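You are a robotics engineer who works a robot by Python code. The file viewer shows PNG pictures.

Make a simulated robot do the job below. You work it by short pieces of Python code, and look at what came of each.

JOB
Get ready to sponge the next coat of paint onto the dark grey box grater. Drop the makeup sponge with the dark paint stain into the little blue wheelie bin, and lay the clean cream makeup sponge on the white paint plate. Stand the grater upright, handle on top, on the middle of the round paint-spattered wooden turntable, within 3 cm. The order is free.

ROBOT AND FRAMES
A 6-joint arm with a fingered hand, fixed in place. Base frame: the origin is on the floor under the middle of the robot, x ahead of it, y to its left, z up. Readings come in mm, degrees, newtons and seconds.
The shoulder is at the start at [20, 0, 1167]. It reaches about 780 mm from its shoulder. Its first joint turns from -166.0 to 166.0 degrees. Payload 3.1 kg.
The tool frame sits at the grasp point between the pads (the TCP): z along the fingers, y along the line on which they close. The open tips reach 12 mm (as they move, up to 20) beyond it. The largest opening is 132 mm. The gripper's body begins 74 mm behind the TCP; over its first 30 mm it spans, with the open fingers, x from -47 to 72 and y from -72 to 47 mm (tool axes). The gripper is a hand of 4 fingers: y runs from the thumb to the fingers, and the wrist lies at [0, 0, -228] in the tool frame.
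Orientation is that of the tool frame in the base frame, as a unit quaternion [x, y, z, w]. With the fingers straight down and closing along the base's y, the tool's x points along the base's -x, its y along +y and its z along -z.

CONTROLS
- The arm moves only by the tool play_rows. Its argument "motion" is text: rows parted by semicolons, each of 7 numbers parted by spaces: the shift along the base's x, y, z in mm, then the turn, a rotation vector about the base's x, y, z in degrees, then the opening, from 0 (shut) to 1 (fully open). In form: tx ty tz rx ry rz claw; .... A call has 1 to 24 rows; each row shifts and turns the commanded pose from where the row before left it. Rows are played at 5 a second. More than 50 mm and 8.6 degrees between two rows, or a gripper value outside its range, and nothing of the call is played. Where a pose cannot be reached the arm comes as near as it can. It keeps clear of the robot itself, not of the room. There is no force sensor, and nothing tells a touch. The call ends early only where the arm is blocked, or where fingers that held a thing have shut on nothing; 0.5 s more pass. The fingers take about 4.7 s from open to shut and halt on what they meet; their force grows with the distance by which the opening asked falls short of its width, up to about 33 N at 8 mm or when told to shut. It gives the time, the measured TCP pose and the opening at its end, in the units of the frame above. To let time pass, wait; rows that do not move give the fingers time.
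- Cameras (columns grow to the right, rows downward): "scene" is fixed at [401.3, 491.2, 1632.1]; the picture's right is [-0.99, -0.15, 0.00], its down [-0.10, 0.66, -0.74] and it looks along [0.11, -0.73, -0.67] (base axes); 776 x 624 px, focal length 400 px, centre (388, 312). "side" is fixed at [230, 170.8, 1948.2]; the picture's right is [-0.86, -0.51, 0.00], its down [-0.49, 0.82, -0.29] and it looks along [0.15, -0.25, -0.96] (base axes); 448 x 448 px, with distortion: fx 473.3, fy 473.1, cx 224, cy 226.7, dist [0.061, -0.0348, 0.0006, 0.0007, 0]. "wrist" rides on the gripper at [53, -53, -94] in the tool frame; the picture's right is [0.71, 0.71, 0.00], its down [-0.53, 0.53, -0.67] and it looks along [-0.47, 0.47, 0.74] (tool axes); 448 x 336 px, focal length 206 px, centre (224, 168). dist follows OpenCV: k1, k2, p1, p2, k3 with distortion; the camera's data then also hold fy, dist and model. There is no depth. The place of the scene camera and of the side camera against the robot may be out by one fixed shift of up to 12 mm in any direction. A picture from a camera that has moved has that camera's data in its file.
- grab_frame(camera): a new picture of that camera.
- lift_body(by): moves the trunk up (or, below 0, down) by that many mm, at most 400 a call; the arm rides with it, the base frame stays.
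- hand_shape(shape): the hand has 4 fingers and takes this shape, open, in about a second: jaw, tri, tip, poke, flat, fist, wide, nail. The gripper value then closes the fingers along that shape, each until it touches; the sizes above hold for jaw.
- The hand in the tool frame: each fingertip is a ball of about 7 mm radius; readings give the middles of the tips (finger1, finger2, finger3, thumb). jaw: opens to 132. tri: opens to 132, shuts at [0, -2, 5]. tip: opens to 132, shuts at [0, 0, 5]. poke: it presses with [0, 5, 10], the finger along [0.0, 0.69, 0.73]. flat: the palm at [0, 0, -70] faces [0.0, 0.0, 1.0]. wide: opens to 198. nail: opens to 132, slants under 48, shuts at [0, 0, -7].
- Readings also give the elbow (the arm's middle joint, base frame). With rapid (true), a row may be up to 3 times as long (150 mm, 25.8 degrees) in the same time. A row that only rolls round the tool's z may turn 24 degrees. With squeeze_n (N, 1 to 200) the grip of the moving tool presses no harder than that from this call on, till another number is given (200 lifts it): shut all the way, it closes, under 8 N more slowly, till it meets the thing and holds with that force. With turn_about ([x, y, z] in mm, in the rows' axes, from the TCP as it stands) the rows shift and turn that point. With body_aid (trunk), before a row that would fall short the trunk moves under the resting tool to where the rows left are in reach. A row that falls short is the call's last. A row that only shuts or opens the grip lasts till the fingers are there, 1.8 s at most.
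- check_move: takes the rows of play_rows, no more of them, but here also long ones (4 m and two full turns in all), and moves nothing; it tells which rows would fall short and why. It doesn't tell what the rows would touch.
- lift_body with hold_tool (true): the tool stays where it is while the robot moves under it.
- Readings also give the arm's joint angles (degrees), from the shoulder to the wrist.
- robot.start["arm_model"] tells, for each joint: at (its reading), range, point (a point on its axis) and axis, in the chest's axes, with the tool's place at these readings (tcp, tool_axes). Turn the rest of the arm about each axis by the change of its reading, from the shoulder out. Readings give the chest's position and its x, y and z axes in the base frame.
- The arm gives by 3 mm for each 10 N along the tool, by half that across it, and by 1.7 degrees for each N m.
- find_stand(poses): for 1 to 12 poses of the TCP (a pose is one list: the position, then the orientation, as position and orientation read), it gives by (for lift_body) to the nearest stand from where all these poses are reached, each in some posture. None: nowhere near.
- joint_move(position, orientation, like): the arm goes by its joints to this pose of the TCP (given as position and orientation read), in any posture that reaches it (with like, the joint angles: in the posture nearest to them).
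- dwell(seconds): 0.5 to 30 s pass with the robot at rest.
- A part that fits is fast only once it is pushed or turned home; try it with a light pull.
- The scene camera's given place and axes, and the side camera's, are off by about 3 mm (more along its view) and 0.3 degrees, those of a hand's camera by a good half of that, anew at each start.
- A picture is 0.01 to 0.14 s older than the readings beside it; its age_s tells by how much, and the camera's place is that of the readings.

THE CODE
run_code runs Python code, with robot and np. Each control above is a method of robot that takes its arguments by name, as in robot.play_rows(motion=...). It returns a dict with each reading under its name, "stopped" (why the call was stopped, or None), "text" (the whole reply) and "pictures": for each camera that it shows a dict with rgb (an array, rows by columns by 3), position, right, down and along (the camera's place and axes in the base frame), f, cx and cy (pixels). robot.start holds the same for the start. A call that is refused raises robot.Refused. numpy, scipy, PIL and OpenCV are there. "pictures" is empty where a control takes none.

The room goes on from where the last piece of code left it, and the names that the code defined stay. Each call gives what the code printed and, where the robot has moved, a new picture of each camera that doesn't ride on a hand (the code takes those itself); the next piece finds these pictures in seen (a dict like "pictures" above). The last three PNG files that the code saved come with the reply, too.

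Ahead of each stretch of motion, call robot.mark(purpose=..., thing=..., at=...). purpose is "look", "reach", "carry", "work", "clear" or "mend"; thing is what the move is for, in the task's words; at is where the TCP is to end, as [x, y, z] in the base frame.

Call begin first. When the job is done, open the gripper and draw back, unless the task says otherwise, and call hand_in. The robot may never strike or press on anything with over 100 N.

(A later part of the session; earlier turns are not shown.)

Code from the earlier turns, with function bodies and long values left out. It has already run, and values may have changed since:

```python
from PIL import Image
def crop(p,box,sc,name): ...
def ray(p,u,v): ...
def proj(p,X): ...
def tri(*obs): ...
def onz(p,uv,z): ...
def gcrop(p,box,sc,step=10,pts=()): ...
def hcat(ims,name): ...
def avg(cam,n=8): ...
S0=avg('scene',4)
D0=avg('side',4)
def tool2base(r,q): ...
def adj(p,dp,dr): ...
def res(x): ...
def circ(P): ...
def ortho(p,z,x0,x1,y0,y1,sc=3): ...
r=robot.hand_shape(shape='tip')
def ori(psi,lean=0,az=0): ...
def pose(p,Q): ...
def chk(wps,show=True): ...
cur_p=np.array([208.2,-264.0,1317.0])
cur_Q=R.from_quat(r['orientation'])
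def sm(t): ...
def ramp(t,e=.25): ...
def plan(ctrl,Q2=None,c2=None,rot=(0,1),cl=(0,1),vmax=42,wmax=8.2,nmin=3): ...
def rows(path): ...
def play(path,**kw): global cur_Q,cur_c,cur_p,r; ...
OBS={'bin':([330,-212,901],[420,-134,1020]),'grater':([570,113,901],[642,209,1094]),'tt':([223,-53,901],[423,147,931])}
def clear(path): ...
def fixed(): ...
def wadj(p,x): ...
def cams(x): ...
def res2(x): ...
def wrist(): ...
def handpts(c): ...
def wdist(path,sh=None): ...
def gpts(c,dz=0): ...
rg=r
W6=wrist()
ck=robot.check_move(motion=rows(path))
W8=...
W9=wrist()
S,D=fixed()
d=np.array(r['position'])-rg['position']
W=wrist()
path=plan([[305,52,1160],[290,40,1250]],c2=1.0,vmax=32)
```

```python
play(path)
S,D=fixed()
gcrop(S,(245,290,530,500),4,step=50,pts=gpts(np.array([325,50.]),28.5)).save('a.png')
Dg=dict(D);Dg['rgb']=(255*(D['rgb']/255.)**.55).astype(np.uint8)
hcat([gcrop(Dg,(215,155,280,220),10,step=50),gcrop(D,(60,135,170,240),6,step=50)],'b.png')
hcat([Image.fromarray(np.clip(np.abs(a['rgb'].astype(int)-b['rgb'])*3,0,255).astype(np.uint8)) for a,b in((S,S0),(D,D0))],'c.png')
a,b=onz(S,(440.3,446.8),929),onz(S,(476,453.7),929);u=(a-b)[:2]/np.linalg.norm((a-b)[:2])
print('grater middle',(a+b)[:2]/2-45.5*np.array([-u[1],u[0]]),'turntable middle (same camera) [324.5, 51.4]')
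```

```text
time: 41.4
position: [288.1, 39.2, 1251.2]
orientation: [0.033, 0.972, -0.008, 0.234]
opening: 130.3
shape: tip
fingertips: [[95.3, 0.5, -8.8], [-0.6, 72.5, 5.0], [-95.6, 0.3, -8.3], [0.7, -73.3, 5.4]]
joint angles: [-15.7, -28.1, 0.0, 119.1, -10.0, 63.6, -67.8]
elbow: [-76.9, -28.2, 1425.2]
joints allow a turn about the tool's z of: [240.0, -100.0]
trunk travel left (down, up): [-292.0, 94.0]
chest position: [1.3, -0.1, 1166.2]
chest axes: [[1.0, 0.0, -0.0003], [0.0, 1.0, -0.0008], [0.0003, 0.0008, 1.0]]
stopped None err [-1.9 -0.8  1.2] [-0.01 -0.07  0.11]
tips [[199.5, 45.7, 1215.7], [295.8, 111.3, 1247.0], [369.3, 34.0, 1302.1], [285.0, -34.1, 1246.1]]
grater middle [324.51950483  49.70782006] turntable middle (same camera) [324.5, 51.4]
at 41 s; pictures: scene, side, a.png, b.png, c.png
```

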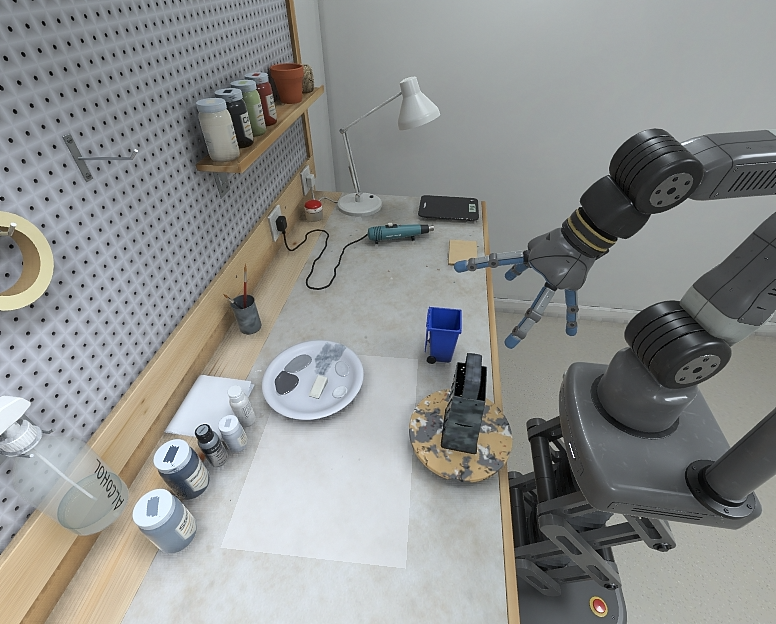

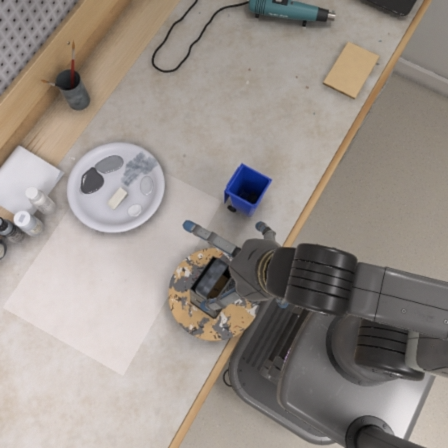

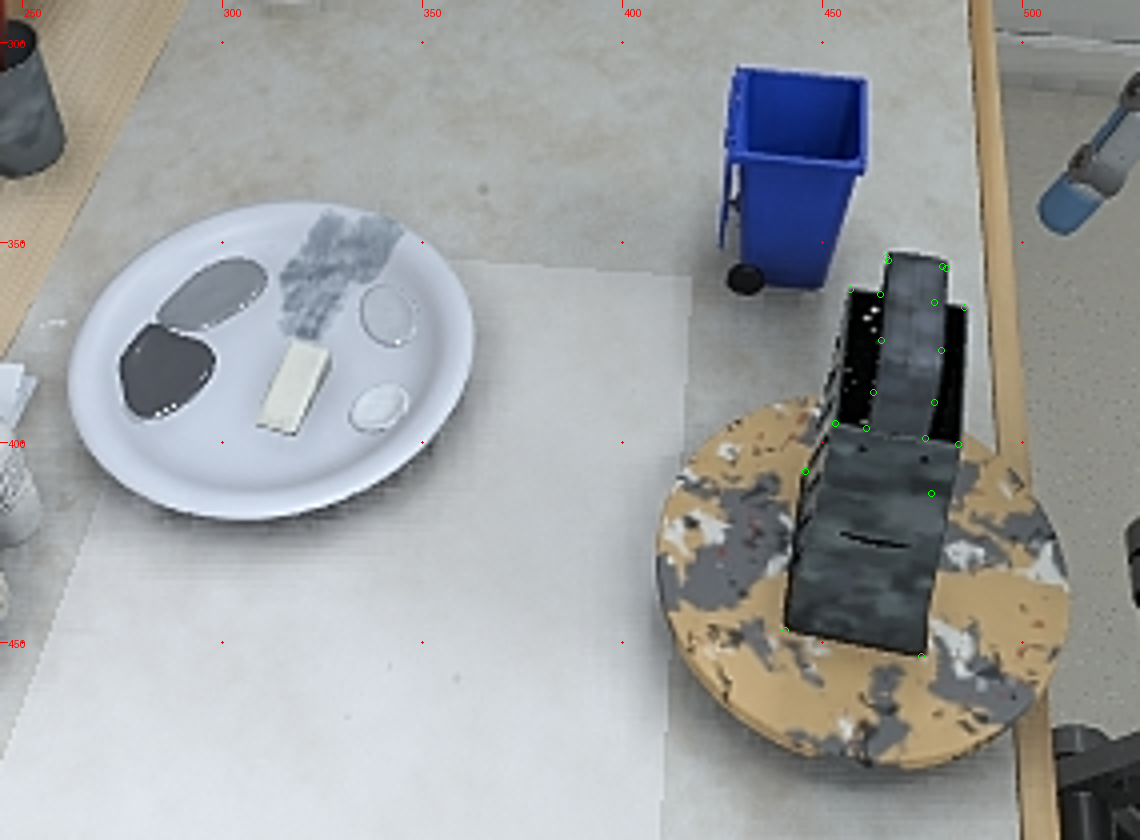

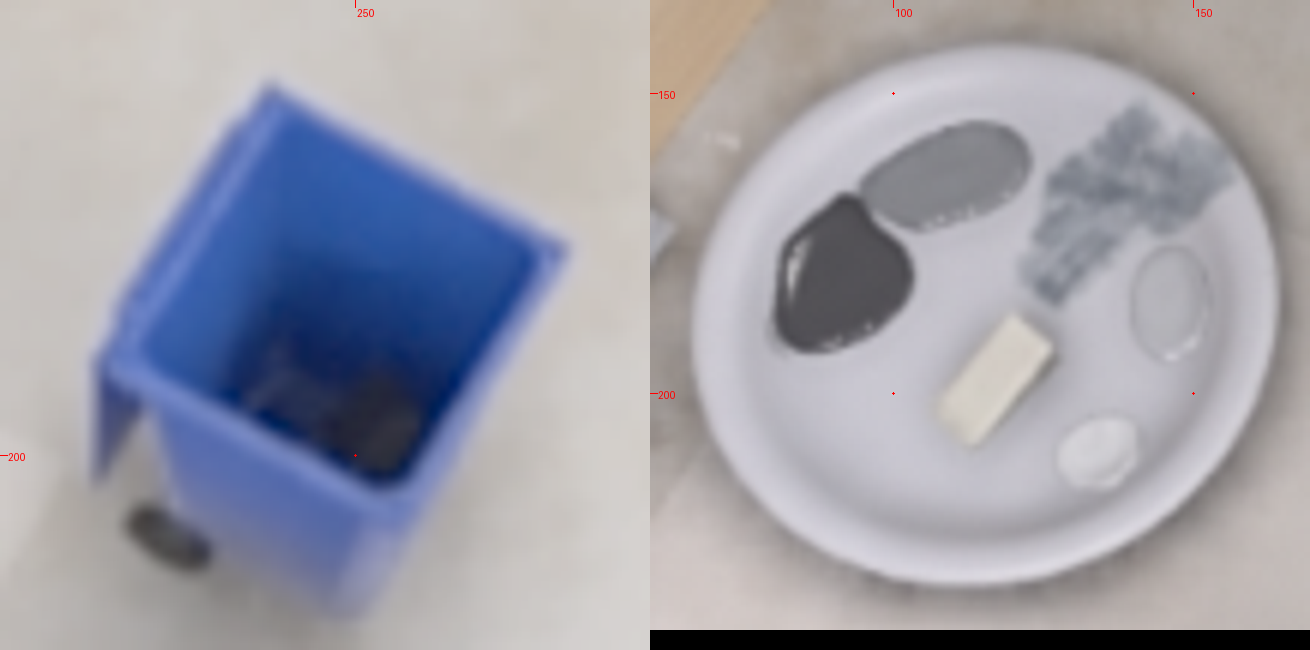

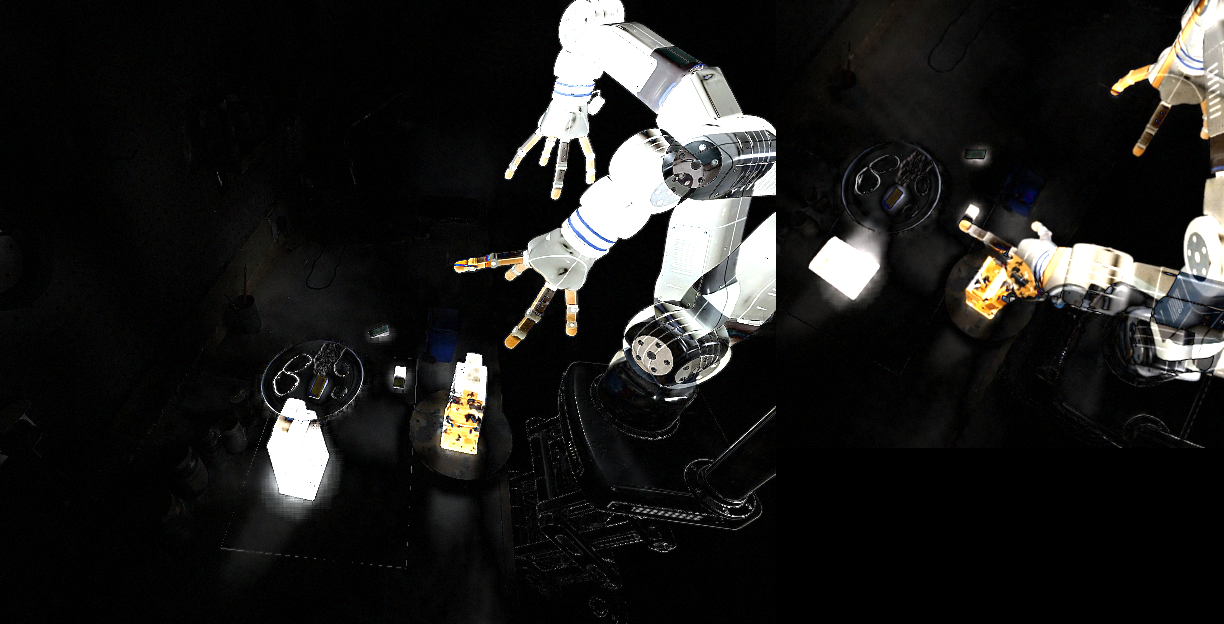

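Request:
hand_in()

```text
Handed in.
```

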